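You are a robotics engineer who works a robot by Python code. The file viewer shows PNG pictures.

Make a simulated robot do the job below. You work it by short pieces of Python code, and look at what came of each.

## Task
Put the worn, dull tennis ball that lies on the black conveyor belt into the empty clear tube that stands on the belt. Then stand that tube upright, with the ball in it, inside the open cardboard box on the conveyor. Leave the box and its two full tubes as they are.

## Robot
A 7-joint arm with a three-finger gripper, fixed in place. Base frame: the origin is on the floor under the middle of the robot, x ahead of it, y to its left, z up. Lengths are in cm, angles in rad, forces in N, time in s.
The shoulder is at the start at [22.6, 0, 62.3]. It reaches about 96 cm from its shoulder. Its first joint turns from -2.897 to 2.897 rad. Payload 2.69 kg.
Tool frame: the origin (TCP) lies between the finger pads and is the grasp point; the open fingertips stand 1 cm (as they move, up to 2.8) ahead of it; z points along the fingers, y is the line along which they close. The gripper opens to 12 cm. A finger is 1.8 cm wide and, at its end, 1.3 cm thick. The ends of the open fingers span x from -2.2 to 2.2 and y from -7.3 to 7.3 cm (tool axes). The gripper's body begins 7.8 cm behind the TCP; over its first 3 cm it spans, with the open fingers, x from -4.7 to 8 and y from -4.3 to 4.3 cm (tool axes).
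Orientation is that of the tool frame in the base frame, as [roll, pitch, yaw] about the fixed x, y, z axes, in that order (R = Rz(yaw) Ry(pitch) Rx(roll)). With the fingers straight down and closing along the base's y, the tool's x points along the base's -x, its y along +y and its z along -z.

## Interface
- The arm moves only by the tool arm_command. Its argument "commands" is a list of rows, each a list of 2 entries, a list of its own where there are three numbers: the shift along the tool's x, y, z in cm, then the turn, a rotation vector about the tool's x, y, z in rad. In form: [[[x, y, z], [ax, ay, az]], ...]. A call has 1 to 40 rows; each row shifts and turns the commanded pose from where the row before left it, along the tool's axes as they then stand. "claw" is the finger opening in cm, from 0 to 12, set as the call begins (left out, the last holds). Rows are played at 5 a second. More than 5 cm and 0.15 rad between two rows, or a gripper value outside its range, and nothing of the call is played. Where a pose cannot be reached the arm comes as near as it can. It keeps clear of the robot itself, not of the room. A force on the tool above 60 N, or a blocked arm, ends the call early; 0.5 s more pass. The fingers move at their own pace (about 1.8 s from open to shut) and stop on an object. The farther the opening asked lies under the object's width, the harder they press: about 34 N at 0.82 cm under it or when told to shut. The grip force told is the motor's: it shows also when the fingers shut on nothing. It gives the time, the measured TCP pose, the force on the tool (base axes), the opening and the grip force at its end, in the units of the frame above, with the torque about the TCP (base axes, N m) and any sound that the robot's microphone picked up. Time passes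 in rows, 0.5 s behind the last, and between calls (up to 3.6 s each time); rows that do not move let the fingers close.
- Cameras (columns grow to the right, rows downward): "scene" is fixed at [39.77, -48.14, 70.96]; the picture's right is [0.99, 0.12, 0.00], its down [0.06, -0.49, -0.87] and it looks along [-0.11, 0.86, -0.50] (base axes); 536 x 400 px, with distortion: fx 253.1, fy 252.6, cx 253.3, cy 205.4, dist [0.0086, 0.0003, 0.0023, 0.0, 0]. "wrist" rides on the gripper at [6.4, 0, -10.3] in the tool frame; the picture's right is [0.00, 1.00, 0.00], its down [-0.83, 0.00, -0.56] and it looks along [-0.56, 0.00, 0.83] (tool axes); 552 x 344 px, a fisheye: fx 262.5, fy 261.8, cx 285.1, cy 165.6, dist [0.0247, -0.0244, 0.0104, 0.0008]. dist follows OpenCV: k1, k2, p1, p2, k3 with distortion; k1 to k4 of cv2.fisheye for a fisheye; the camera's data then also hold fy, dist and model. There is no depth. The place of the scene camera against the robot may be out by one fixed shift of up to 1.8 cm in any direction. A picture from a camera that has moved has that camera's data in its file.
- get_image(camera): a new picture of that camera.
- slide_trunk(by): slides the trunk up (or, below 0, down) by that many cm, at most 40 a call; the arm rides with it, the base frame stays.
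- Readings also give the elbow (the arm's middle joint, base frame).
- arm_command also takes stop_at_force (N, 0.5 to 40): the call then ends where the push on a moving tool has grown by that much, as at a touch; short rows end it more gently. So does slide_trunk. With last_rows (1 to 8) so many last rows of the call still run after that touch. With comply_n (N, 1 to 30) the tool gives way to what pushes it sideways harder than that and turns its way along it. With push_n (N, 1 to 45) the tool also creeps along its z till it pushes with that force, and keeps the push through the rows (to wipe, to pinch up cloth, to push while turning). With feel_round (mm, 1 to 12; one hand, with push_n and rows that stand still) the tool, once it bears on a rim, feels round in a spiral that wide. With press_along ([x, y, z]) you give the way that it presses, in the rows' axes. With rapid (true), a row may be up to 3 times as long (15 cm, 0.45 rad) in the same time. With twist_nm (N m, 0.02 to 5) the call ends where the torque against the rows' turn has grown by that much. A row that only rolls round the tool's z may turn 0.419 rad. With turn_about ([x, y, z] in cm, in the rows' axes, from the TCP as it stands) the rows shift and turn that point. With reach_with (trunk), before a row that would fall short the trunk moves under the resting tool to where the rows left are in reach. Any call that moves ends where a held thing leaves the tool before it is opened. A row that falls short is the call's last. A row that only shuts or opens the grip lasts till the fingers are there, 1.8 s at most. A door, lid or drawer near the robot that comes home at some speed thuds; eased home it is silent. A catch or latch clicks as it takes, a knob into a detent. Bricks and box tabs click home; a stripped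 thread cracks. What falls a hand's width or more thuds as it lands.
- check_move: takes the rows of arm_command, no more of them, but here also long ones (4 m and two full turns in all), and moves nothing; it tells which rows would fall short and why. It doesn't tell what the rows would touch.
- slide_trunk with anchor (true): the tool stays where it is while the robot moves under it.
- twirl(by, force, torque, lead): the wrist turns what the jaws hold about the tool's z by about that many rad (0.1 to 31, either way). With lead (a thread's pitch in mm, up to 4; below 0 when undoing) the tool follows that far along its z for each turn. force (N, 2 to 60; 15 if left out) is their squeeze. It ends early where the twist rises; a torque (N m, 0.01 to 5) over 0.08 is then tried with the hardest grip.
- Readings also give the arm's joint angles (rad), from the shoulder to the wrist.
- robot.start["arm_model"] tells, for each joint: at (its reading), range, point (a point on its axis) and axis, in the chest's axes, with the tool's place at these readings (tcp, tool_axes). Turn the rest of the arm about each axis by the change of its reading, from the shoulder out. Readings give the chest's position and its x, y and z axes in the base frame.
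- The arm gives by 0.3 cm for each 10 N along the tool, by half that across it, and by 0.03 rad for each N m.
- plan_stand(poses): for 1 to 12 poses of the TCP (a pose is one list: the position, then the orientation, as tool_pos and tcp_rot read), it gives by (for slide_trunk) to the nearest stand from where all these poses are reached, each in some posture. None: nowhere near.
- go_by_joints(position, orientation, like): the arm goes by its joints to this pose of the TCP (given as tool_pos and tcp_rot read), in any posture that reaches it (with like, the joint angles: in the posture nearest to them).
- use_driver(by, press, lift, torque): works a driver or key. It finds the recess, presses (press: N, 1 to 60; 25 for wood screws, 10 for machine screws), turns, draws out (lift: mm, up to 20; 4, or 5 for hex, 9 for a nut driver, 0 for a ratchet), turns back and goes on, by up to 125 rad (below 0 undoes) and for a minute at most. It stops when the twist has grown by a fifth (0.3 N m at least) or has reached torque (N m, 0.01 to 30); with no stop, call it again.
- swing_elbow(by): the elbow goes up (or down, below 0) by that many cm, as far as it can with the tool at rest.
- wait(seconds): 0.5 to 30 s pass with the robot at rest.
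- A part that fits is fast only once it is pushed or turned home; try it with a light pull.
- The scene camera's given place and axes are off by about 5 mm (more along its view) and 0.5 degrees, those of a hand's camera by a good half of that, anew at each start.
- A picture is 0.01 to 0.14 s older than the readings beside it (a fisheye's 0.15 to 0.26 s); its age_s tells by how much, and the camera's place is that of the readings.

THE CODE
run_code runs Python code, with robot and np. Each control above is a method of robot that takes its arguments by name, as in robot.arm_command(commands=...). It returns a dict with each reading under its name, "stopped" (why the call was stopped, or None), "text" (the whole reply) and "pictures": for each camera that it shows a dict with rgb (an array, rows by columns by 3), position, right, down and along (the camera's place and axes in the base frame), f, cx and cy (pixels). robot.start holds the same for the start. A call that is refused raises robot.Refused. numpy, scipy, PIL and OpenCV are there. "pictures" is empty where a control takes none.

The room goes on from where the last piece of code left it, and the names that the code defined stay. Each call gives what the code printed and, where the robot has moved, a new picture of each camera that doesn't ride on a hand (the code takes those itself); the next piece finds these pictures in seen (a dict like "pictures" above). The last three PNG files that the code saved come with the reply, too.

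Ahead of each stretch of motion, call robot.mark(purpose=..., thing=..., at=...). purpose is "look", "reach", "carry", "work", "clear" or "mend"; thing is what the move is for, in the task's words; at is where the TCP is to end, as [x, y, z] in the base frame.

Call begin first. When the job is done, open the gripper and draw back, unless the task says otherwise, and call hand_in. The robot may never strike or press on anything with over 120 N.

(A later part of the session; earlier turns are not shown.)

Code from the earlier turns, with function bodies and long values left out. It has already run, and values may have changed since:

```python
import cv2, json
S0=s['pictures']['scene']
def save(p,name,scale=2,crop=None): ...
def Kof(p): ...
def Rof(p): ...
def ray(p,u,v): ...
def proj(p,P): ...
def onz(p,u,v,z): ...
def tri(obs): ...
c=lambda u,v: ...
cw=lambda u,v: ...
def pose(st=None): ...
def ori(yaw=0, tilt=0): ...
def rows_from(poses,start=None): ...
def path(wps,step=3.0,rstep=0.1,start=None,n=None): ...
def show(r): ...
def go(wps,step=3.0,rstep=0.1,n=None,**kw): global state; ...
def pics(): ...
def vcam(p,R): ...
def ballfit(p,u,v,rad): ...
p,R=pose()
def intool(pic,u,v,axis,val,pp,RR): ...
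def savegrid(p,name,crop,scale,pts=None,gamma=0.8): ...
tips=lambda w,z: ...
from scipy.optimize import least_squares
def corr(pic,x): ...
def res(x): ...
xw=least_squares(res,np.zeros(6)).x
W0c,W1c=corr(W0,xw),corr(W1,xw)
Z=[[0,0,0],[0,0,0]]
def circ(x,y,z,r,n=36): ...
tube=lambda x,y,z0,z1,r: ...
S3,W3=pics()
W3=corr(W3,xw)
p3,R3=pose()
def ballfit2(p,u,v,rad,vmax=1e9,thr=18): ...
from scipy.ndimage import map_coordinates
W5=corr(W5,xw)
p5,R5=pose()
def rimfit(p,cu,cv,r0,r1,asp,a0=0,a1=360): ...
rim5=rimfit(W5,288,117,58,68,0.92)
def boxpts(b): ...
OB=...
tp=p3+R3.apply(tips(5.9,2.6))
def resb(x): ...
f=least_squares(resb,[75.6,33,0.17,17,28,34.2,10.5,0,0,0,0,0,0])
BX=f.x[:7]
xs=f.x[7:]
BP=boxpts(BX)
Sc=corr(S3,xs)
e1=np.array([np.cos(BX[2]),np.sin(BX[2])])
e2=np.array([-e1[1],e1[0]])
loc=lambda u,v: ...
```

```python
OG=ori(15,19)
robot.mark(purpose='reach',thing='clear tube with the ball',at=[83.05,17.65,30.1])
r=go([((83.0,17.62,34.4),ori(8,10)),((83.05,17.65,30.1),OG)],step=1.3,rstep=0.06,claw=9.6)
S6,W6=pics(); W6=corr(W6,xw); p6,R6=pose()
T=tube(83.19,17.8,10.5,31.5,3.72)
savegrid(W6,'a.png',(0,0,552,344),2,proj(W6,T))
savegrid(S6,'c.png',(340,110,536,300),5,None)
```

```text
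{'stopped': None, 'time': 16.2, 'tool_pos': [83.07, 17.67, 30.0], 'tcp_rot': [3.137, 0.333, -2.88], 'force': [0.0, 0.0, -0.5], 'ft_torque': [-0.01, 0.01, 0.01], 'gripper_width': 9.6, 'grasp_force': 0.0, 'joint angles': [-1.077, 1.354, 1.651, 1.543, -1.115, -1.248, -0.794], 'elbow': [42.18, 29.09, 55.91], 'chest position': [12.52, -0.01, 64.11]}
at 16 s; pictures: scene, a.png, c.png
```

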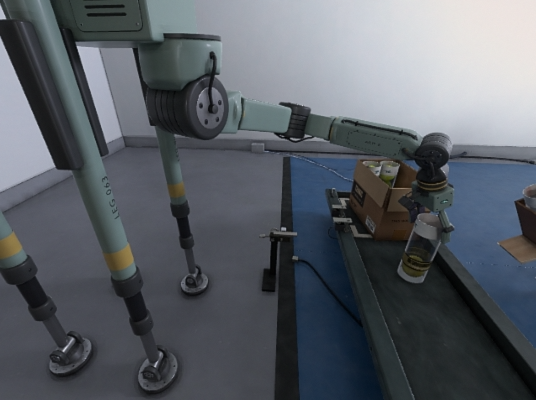

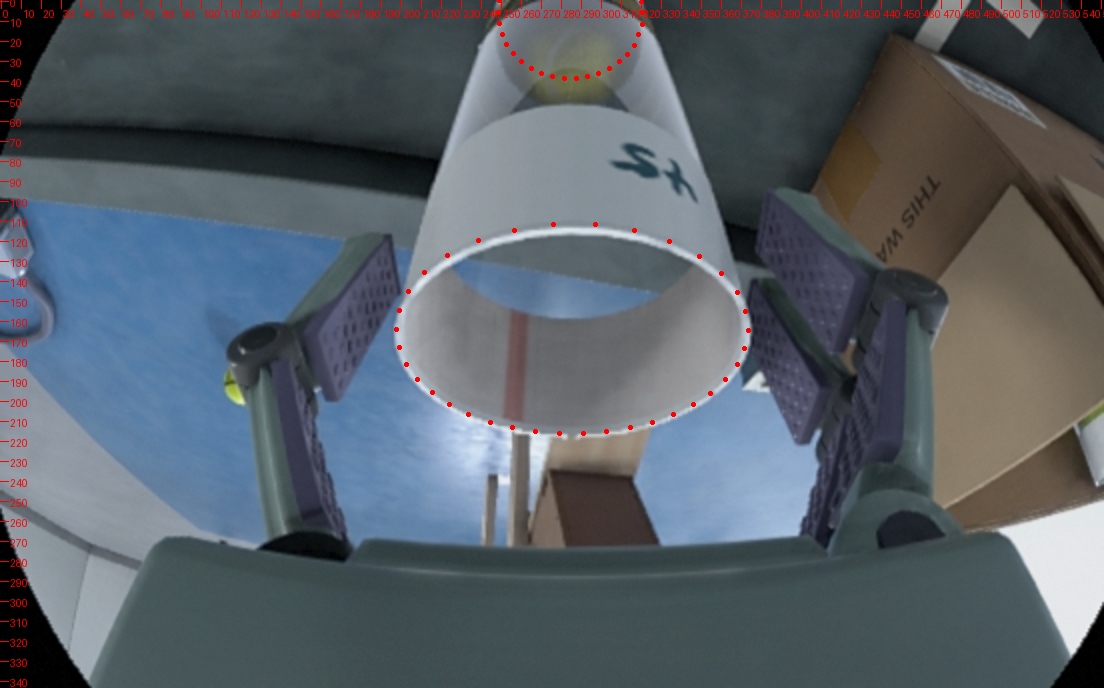

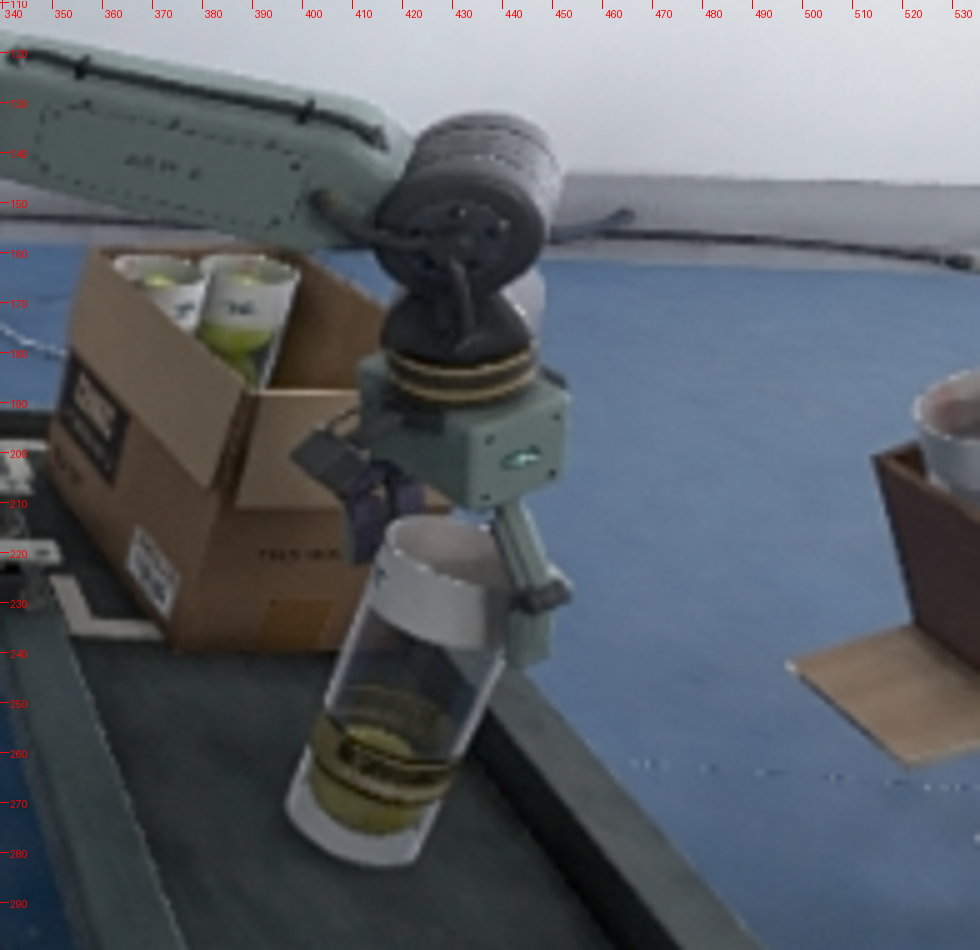

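```python
state=robot.arm_command(commands=[Z],claw=6.9); show(state)
S7,W7=pics(); W7=corr(W7,xw); p7,R7=pose()
savegrid(W7,'a.png',(0,0,552,344),2,proj(W7,T))
savegrid(S7,'c.png',(380,170,480,295),8,proj(corr(S7,xs),T))
```

```text
{'stopped': None, 'time': 17.3, 'tool_pos': [83.08, 17.68, 30.02], 'tcp_rot': [3.135, 0.334, -2.88], 'force': [0.4, -0.3, 0.4], 'ft_torque': [0.03, 0.0, 0.01], 'gripper_width': 7.33, 'grasp_force': 16.0, 'joint angles': [-1.077, 1.354, 1.649, 1.543, -1.115, -1.25, -0.794], 'elbow': [42.15, 29.13, 56.12], 'chest position': [12.52, -0.01, 64.11]}
at 17 s; pictures: scene, a.png, c.png
```

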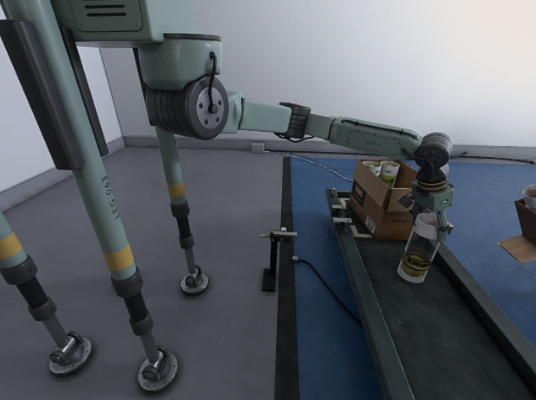

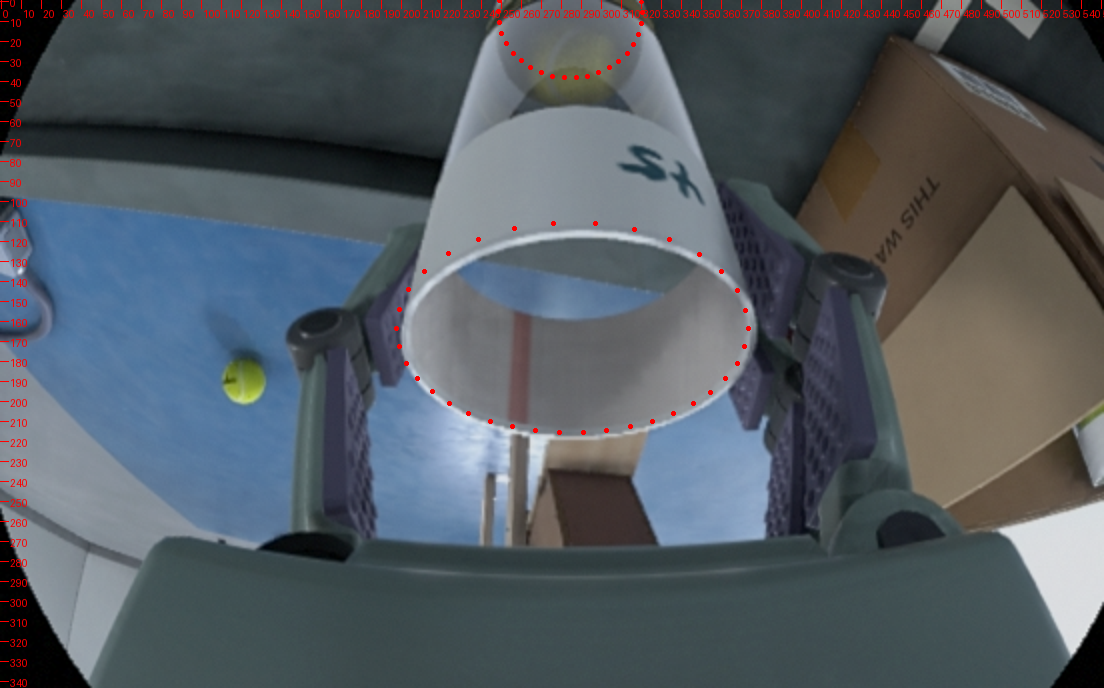

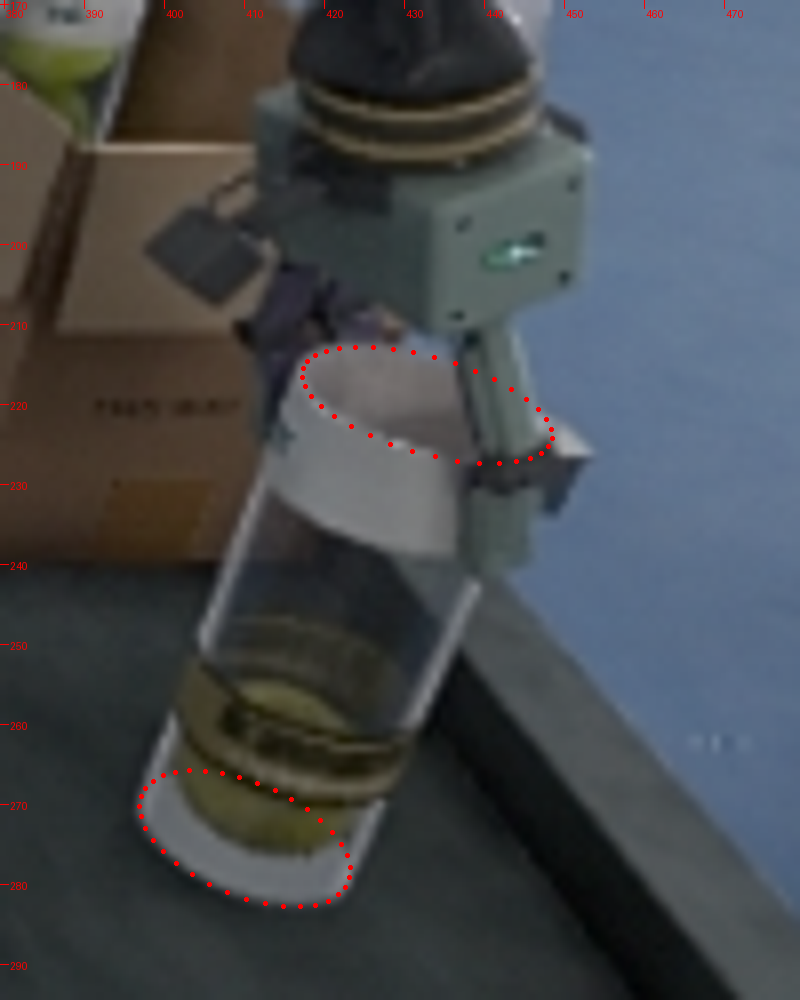

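```python
q=loc(7.0,9.6); print(q)
robot.mark(purpose='carry',thing='clear tube with the ball into the cardboard box',at=[float(q[0]),float(q[1]),30.4])
r=go([((83.0,18.0,42),OG),((82.9,20.5,52.5),OG),((82.9,26,56.3),OG)],step=2.8)
S8,W8=pics(); W8=corr(W8,xw); p8,R8=pose()
TT=R7.inv().apply(tube(83.25,17.9,10.5,31.5,3.72)-p7)
T8=p8+R8.apply(TT)
savegrid(W8,'a.png',(0,0,552,344),2,proj(W8,T8))
savegrid(S8,'c.png',(340,70,500,260),5,proj(corr(S8,xs),T8))
```

```text
[82.84 45.62]
{'stopped': None, 'time': 20.4, 'tool_pos': [82.9, 26.27, 56.37], 'tcp_rot': [-3.137, 0.335, -2.879], 'force': [0.6, 1.2, -0.3], 'ft_torque': [-0.02, -0.03, -0.02], 'gripper_width': 7.33, 'grasp_force': 16.8, 'joint angles': [-1.124, 1.7, 1.326, 1.377, -1.487, -1.543, -0.524], 'elbow': [41.32, 30.57, 68.99], 'chest position': [12.59, -0.06, 63.57]}
at 20 s; pictures: scene, a.png, c.png
```

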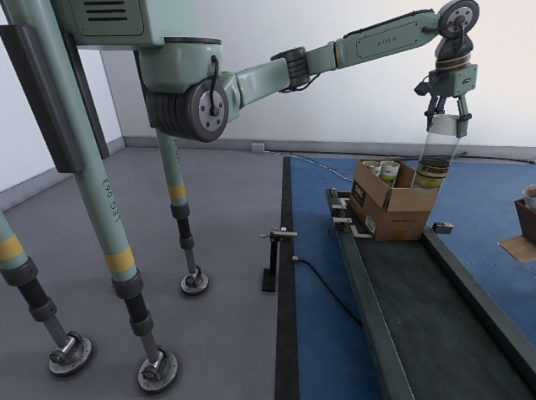

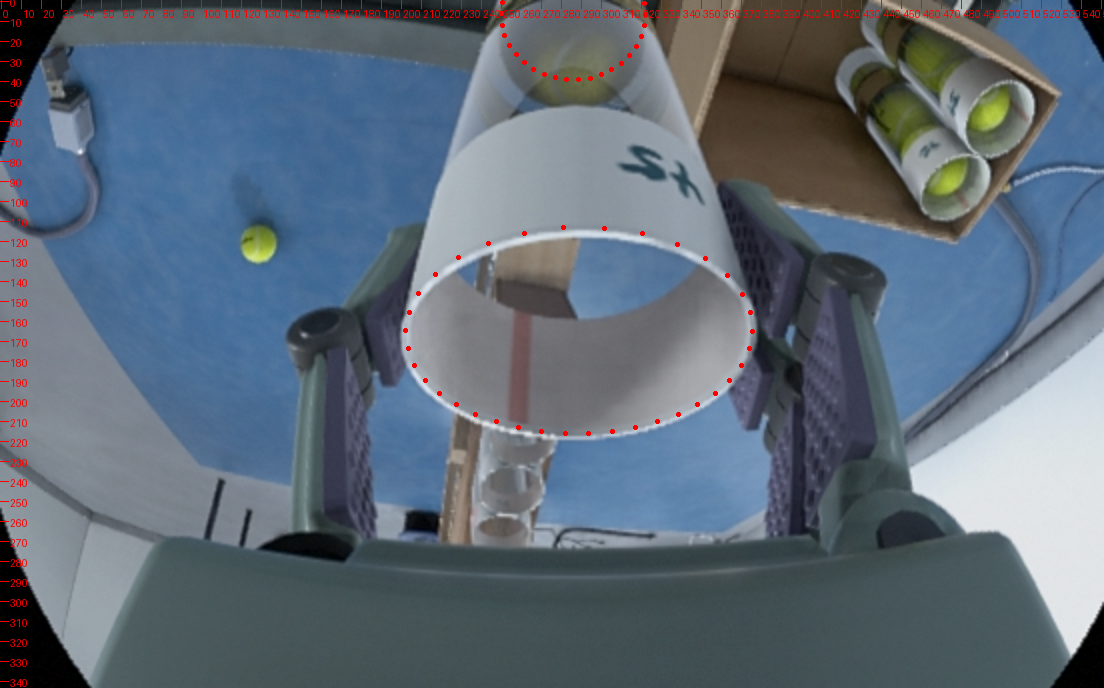

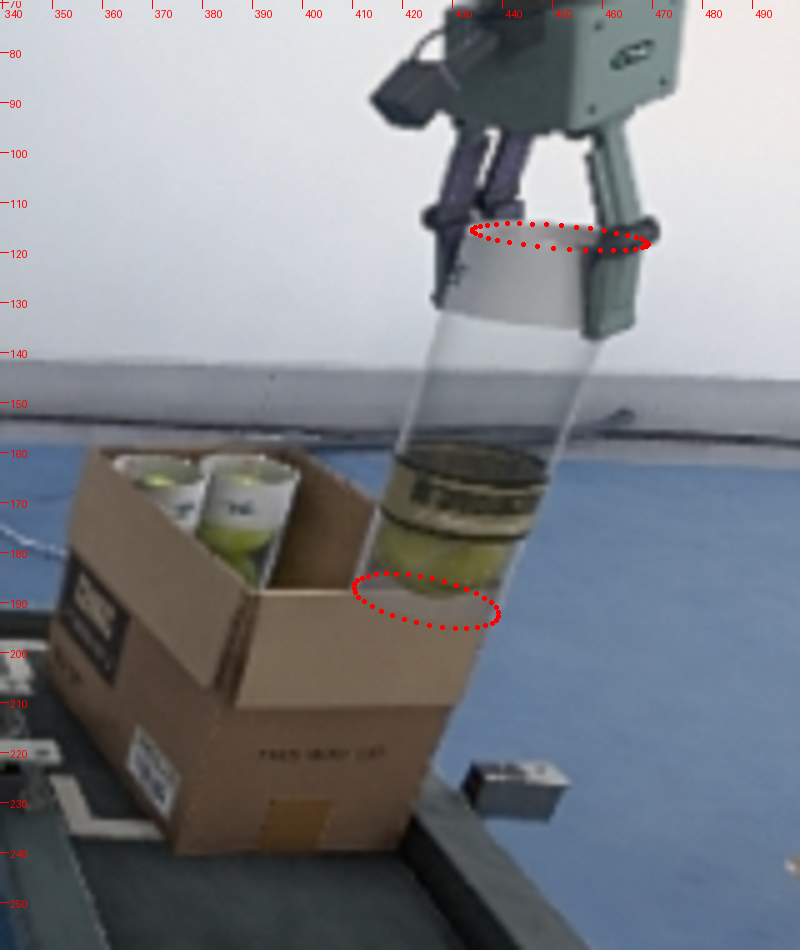

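```python
print(proj(W8,[BP['C'],BP['D'],BP['B'],BP['c'],BP['b']]), 'seen C (478.5,120) D (530,46)')
print(tri([(W8,478.5,120),(Sc,398.5,158.8),(W0c,538.2,227.2)]),tri([(W8,530,46),(Sc,358.5,158.8)]))
print('full tubes',tri([(W8,477,93),(Sc,389.5,163.7)]),tri([(W8,501,58),(Sc,371.5,164)]))
tgt=q-np.array([0.17,0.2])
wp=[((82.75,38,56.3),OG),((tgt[0],tgt[1]-0.6,54.8),OG),((tgt[0],tgt[1],49),OG),((tgt[0],tgt[1],32.2),OG)]
pth=path(wp,step=2.6); print(np.array([x[0] for x in pth]))
print(robot.check_move(commands=rows_from(pth))['text'])
```

```text
[[476.76 118.49]
 [526.62  45.28]
 [339.68  89.8 ]
 [433.06  55.3 ]
 [323.56  28.74]] seen C (478.5,120) D (530,46)
(array([90.9 , 65.87, 32.71]), [array([-1.9,  0.5]), array([-0.7, -0. ]), array([0.5, 0.1])]) (array([73.29, 63.08, 33.21]), [array([-1.4,  0.1]), array([-0.4, -0.4])])
full tubes (array([86.19, 61.65, 31.83]), [array([-0.2,  0.1]), array([-0.1, -0. ])]) (array([78.39, 60.72, 31.85]), [array([-1.1,  0.3]), array([-0.5, -0.3])])
[[82.9  26.6  56.37]
 [82.88 27.58 56.37]
 [82.86 29.21 56.37]
 [82.83 31.48 56.36]
 [82.8  34.06 56.34]
 [82.77 36.62 56.32]
 [82.73 39.3  56.23]
 [82.69 42.44 55.79]
 [82.67 44.62 55.02]
 [82.67 45.13 53.4 ]
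 [82.67 45.38 50.42]
 [82.67 45.42 47.71]
 [82.67 45.42 45.13]
 [82.67 45.42 42.55]
 [82.67 45.42 39.97]
 [82.67 45.42 37.38]
 [82.67 45.42 35.12]
 [82.67 45.42 33.5 ]
 [82.67 45.42 32.52]
 [82.67 45.42 32.2 ]]
every row is in reach
at 20 s; pictures: scene
```

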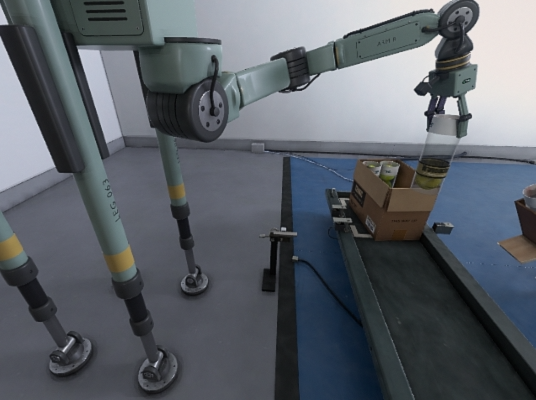

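```python
r=go(wp,step=2.6)
if r['stopped'] is None and np.linalg.norm(r['force'])<3.5 and r['grasp_force']>10:
    pcur,_=pose()
    rows=rows_from([((tgt[0],tgt[1],z),OG) for z in np.arange(pcur[2]-0.25,29.6,-0.22)])
    state=robot.arm_command(commands=rows,stop_at_force=2.5); show(state); print(state['text'])
S9,W9=pics(); W9=corr(W9,xw); p9,R9=pose()
T9=p9+R9.apply(TT)
savegrid(W9,'a.png',(0,0,552,344),2,proj(W9,T9))
savegrid(S9,'c.png',(320,90,470,260),6,None)
```

```text
{'stopped': None, 'time': 24.9, 'tool_pos': [82.62, 45.28, 32.19], 'tcp_rot': [-3.139, 0.333, -2.882], 'force': [1.3, -0.1, -1.5], 'ft_torque': [0.01, 0.0, -0.04], 'gripper_width': 7.33, 'grasp_force': 16.6, 'joint angles': [-1.098, 1.358, 1.426, 0.819, -1.328, -1.197, 0.031], 'elbow': [41.95, 29.71, 57.13], 'chest position': [12.64, -0.09, 64.03]}
{'stopped': "stopped in row 8: the force on the tool changed by as much as was asked; the commanded pose now lies on the row's line, as far along as the tool got", 'time': 27.0, 'tool_pos': [82.61, 45.46, 30.75], 'tcp_rot': [-3.139, 0.333, -2.882], 'force': [0.6, -0.1, 0.4], 'ft_torque': [-0.03, 0.01, 0.03], 'gripper_width': 7.33, 'grasp_force': 16.1, 'joint angles': [-1.084, 1.337, 1.422, 0.785, -1.321, -1.178, 0.052], 'elbow': [42.14, 29.74, 56.33], 'chest position': [12.64, -0.09, 64.03]}
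time: 27.0
tool_pos: [82.61, 45.46, 30.75]
tcp_rot: [-3.139, 0.333, -2.882]
force: [0.6, -0.1, 0.4]
ft_torque: [-0.03, 0.01, 0.03]
gripper_width: 7.33
grasp_force: 16.1
joint angles: [-1.084, 1.337, 1.422, 0.785, -1.321, -1.178, 0.052]
elbow: [42.14, 29.74, 56.33]
joints allow a turn about the tool's z of: [2.967, -3.142]
trunk travel left (down, up): [-21.7, 39.6]
chest position: [12.64, -0.09, 64.03]
chest axes: [[1.0, 0.0, 0.0], [0.0, 1.0, 0.0], [0.0, 0.0, 1.0]]
stopped in row 8: the force on the tool changed by as much as was asked; the commanded pose now lies on the row's line, as far along as the tool got
at 27 s; pictures: scene, a.png, c.png
```

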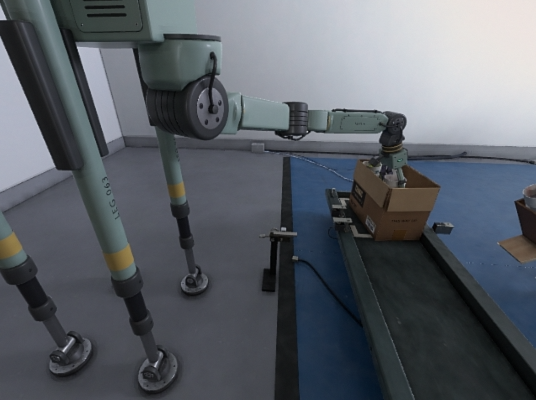

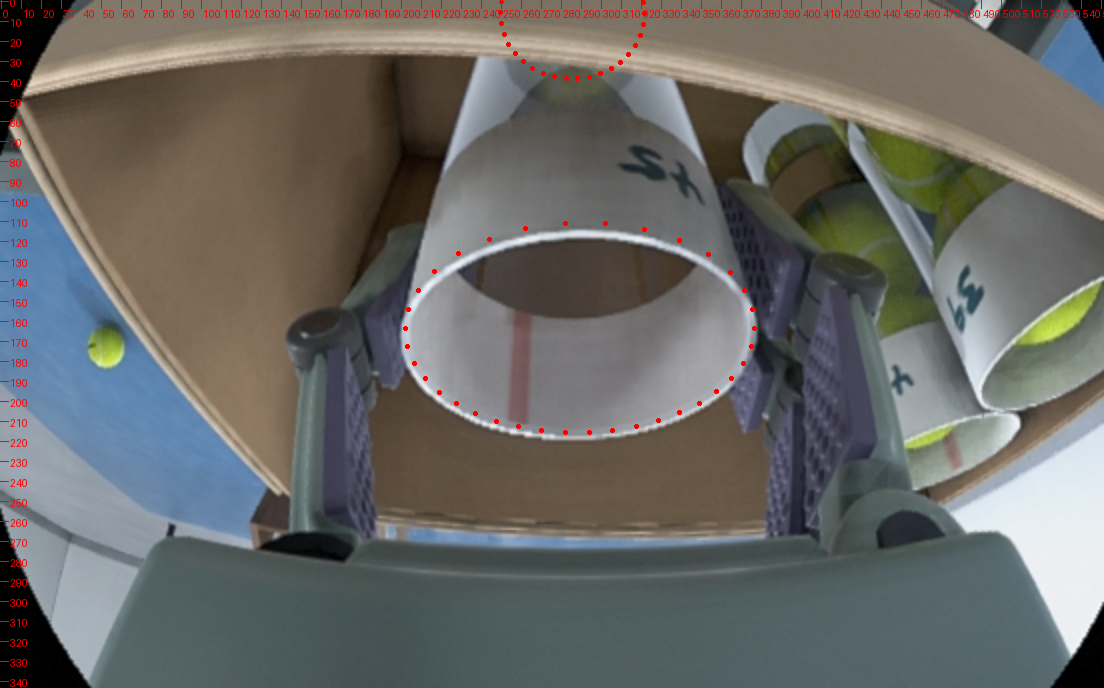

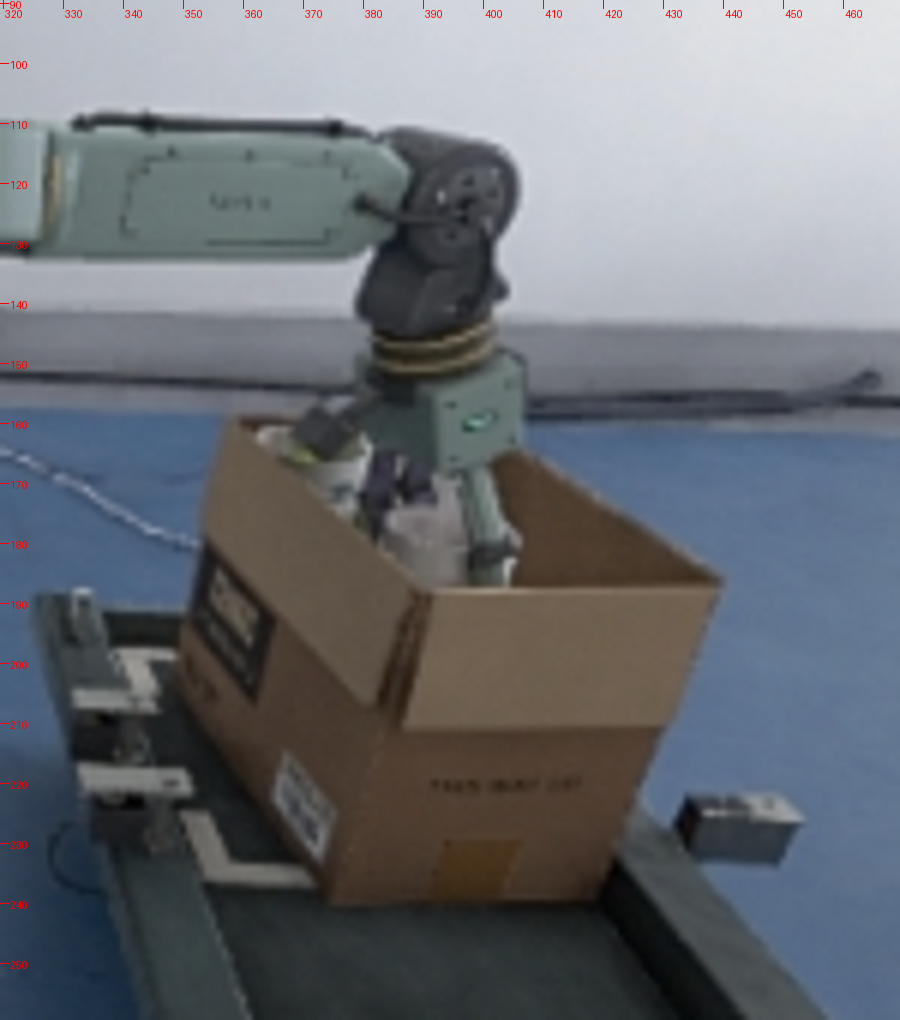

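```python
state=robot.wait(seconds=0.6); print(state['text'])
```

```text
time: 27.6
tool_pos: [82.62, 45.46, 30.75]
tcp_rot: [-3.139, 0.333, -2.882]
force: [0.0, -0.3, -1.0]
mean force: [-0.13, -0.13, 0.11]
ft_torque: [-0.03, 0.04, 0.06]
gripper_width: 7.33
grasp_force: 16.5
joint angles: [-1.084, 1.337, 1.422, 0.785, -1.319, -1.178, 0.051]
elbow: [42.14, 29.74, 56.33]
trunk travel left (down, up): [-21.7, 39.6]
chest position: [12.64, -0.09, 64.03]
chest axes: [[1.0, 0.0, 0.0], [0.0, 1.0, 0.0], [0.0, 0.0, 1.0]]
at 28 s; pictures: scene
```

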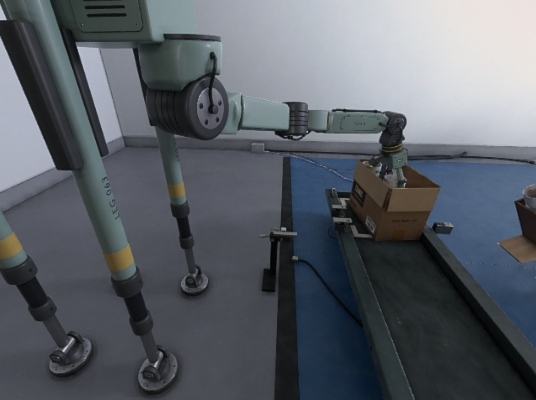

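```python
robot.mark(purpose='clear',thing='clear tube standing in the cardboard box',at=[76,41,52])
state=robot.arm_command(commands=[Z],claw=9.2); show(state)
if state['gripper_width']>8.9:
    r=go([((82.3,45.35,38),OG),((80,43.8,46),ori(13,14)),((76,41,52),ori(10,5))],step=2.6)
S10,W10=pics(); W10=corr(W10,xw)
savegrid(W10,'a.png',(0,0,552,344),2,None)
savegrid(S10,'c.png',(320,90,470,260),6,None)
```

```text
{'stopped': None, 'time': 28.3, 'tool_pos': [82.65, 45.43, 30.76], 'tcp_rot': [-3.141, 0.322, -2.882], 'force': [0.2, 0.2, 0.4], 'ft_torque': [-0.01, -0.02, 0.01], 'gripper_width': 9.21, 'grasp_force': 0.5, 'joint angles': [-1.075, 1.34, 1.422, 0.771, -1.323, -1.187, 0.058], 'elbow': [42.42, 29.27, 56.4], 'chest position': [12.64, -0.09, 64.03]}
{'stopped': None, 'time': 31.2, 'tool_pos': [75.92, 40.87, 51.78], 'tcp_rot': [3.139, 0.094, -2.965], 'force': [-0.1, 0.1, -0.5], 'ft_torque': [0.0, -0.03, 0.0], 'gripper_width': 9.15, 'grasp_force': 0.0, 'joint angles': [-1.171, 1.613, 1.3, 1.03, -1.459, -1.73, -0.03], 'elbow': [39.67, 31.84, 66.83], 'chest position': [12.58, -0.09, 64.22]}
at 31 s; pictures: scene, a.png, c.png
```

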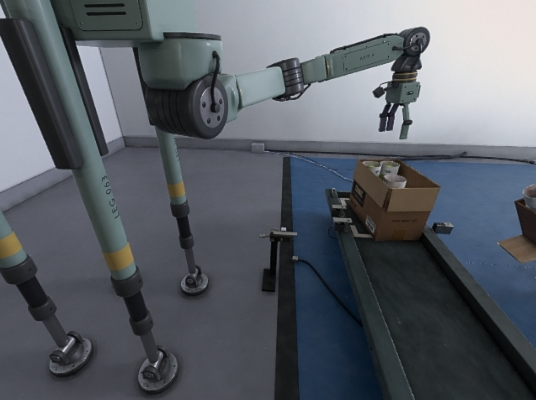

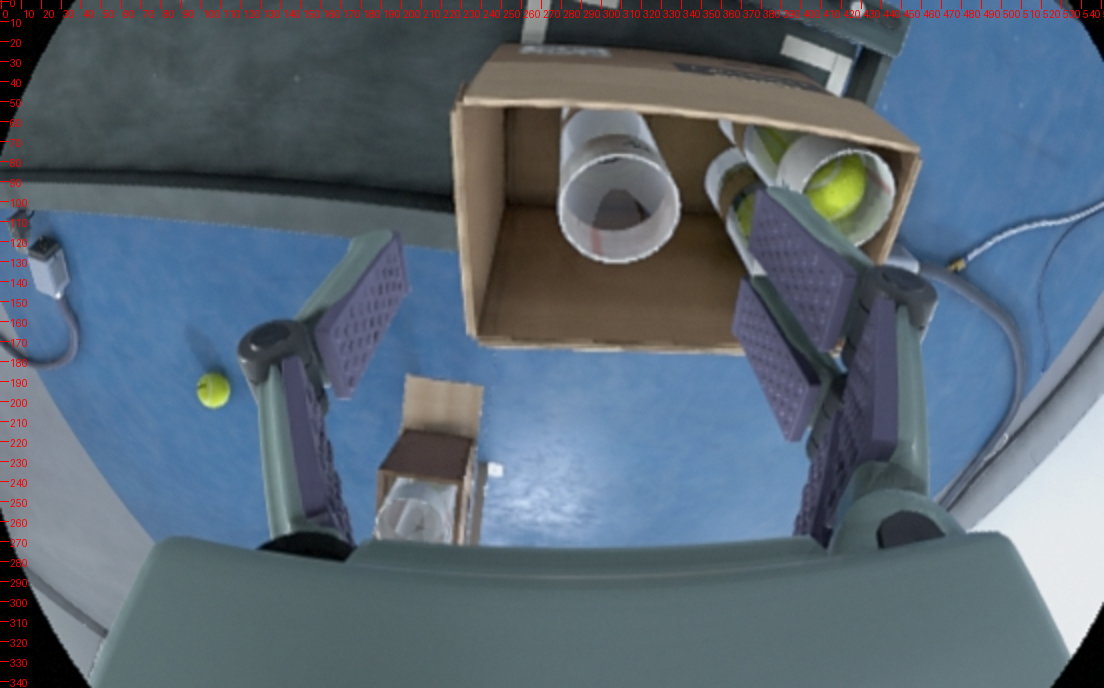

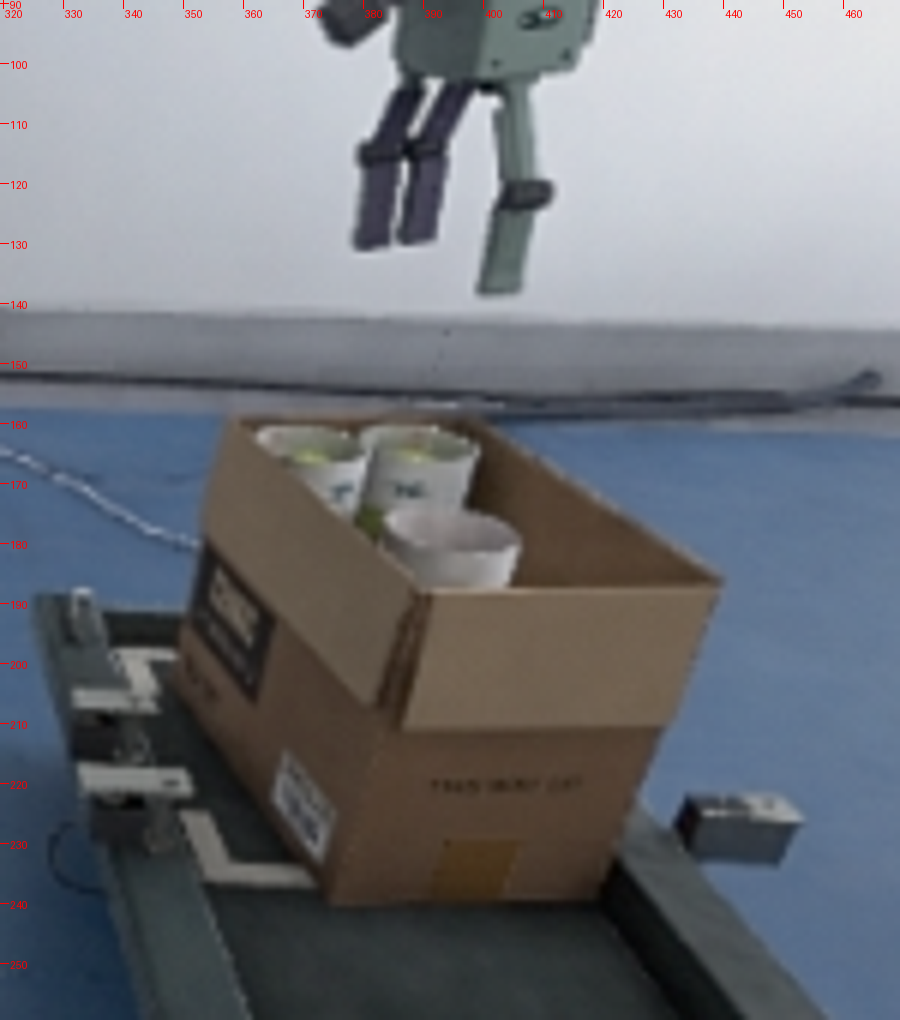

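```python
print(tri([(W10,309.5,103.5),(corr(S10,xs),394.8,178)]))
savegrid(W10,'a.png',(220,30,400,180),6,proj(W10,tube(82.8,45.65,11.0,32.0,3.72)),gamma=0.7)
a=np.asarray(S3['rgb']).astype(float); b=np.asarray(S10['rgb']).astype(float)
for nm,(x0,y0,x1,y1) in {'box':(345,190,410,242),'full tubes':(355,155,402,173)}.items():
    print(nm,cv2.phaseCorrelate(a[y0:y1,x0:x1].mean(2),b[y0:y1,x0:x1].mean(2)))
```

```text
(array([82.43, 45.14, 32.23]), [array([-0.2,  0.5]), array([-0.2,  0. ])])
box ((0.0541339528506839, -0.07665824184979186), 0.9301681409150308)
full tubes ((0.044287211099707235, 0.12434723134016679), 0.9340391576329656)
at 31 s; pictures: a.png
```

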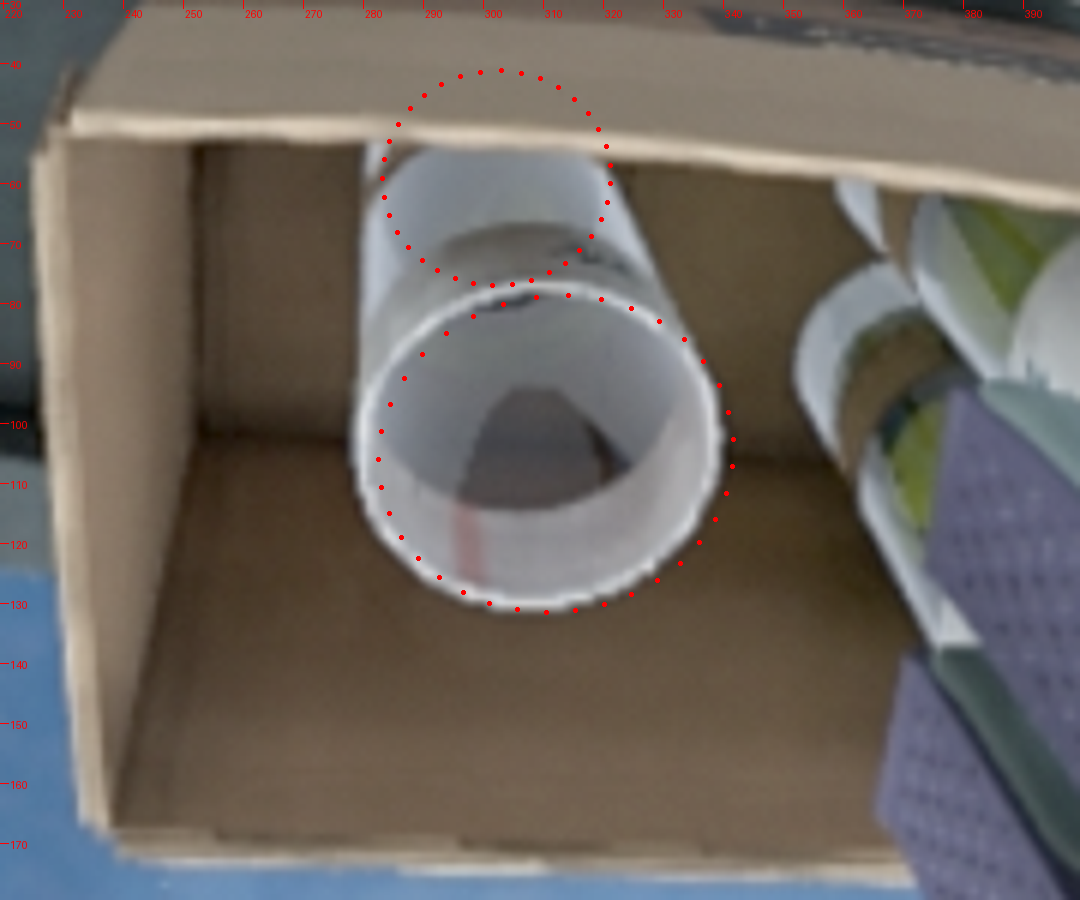

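Request:
hand_in()

```text
Handed in.
```

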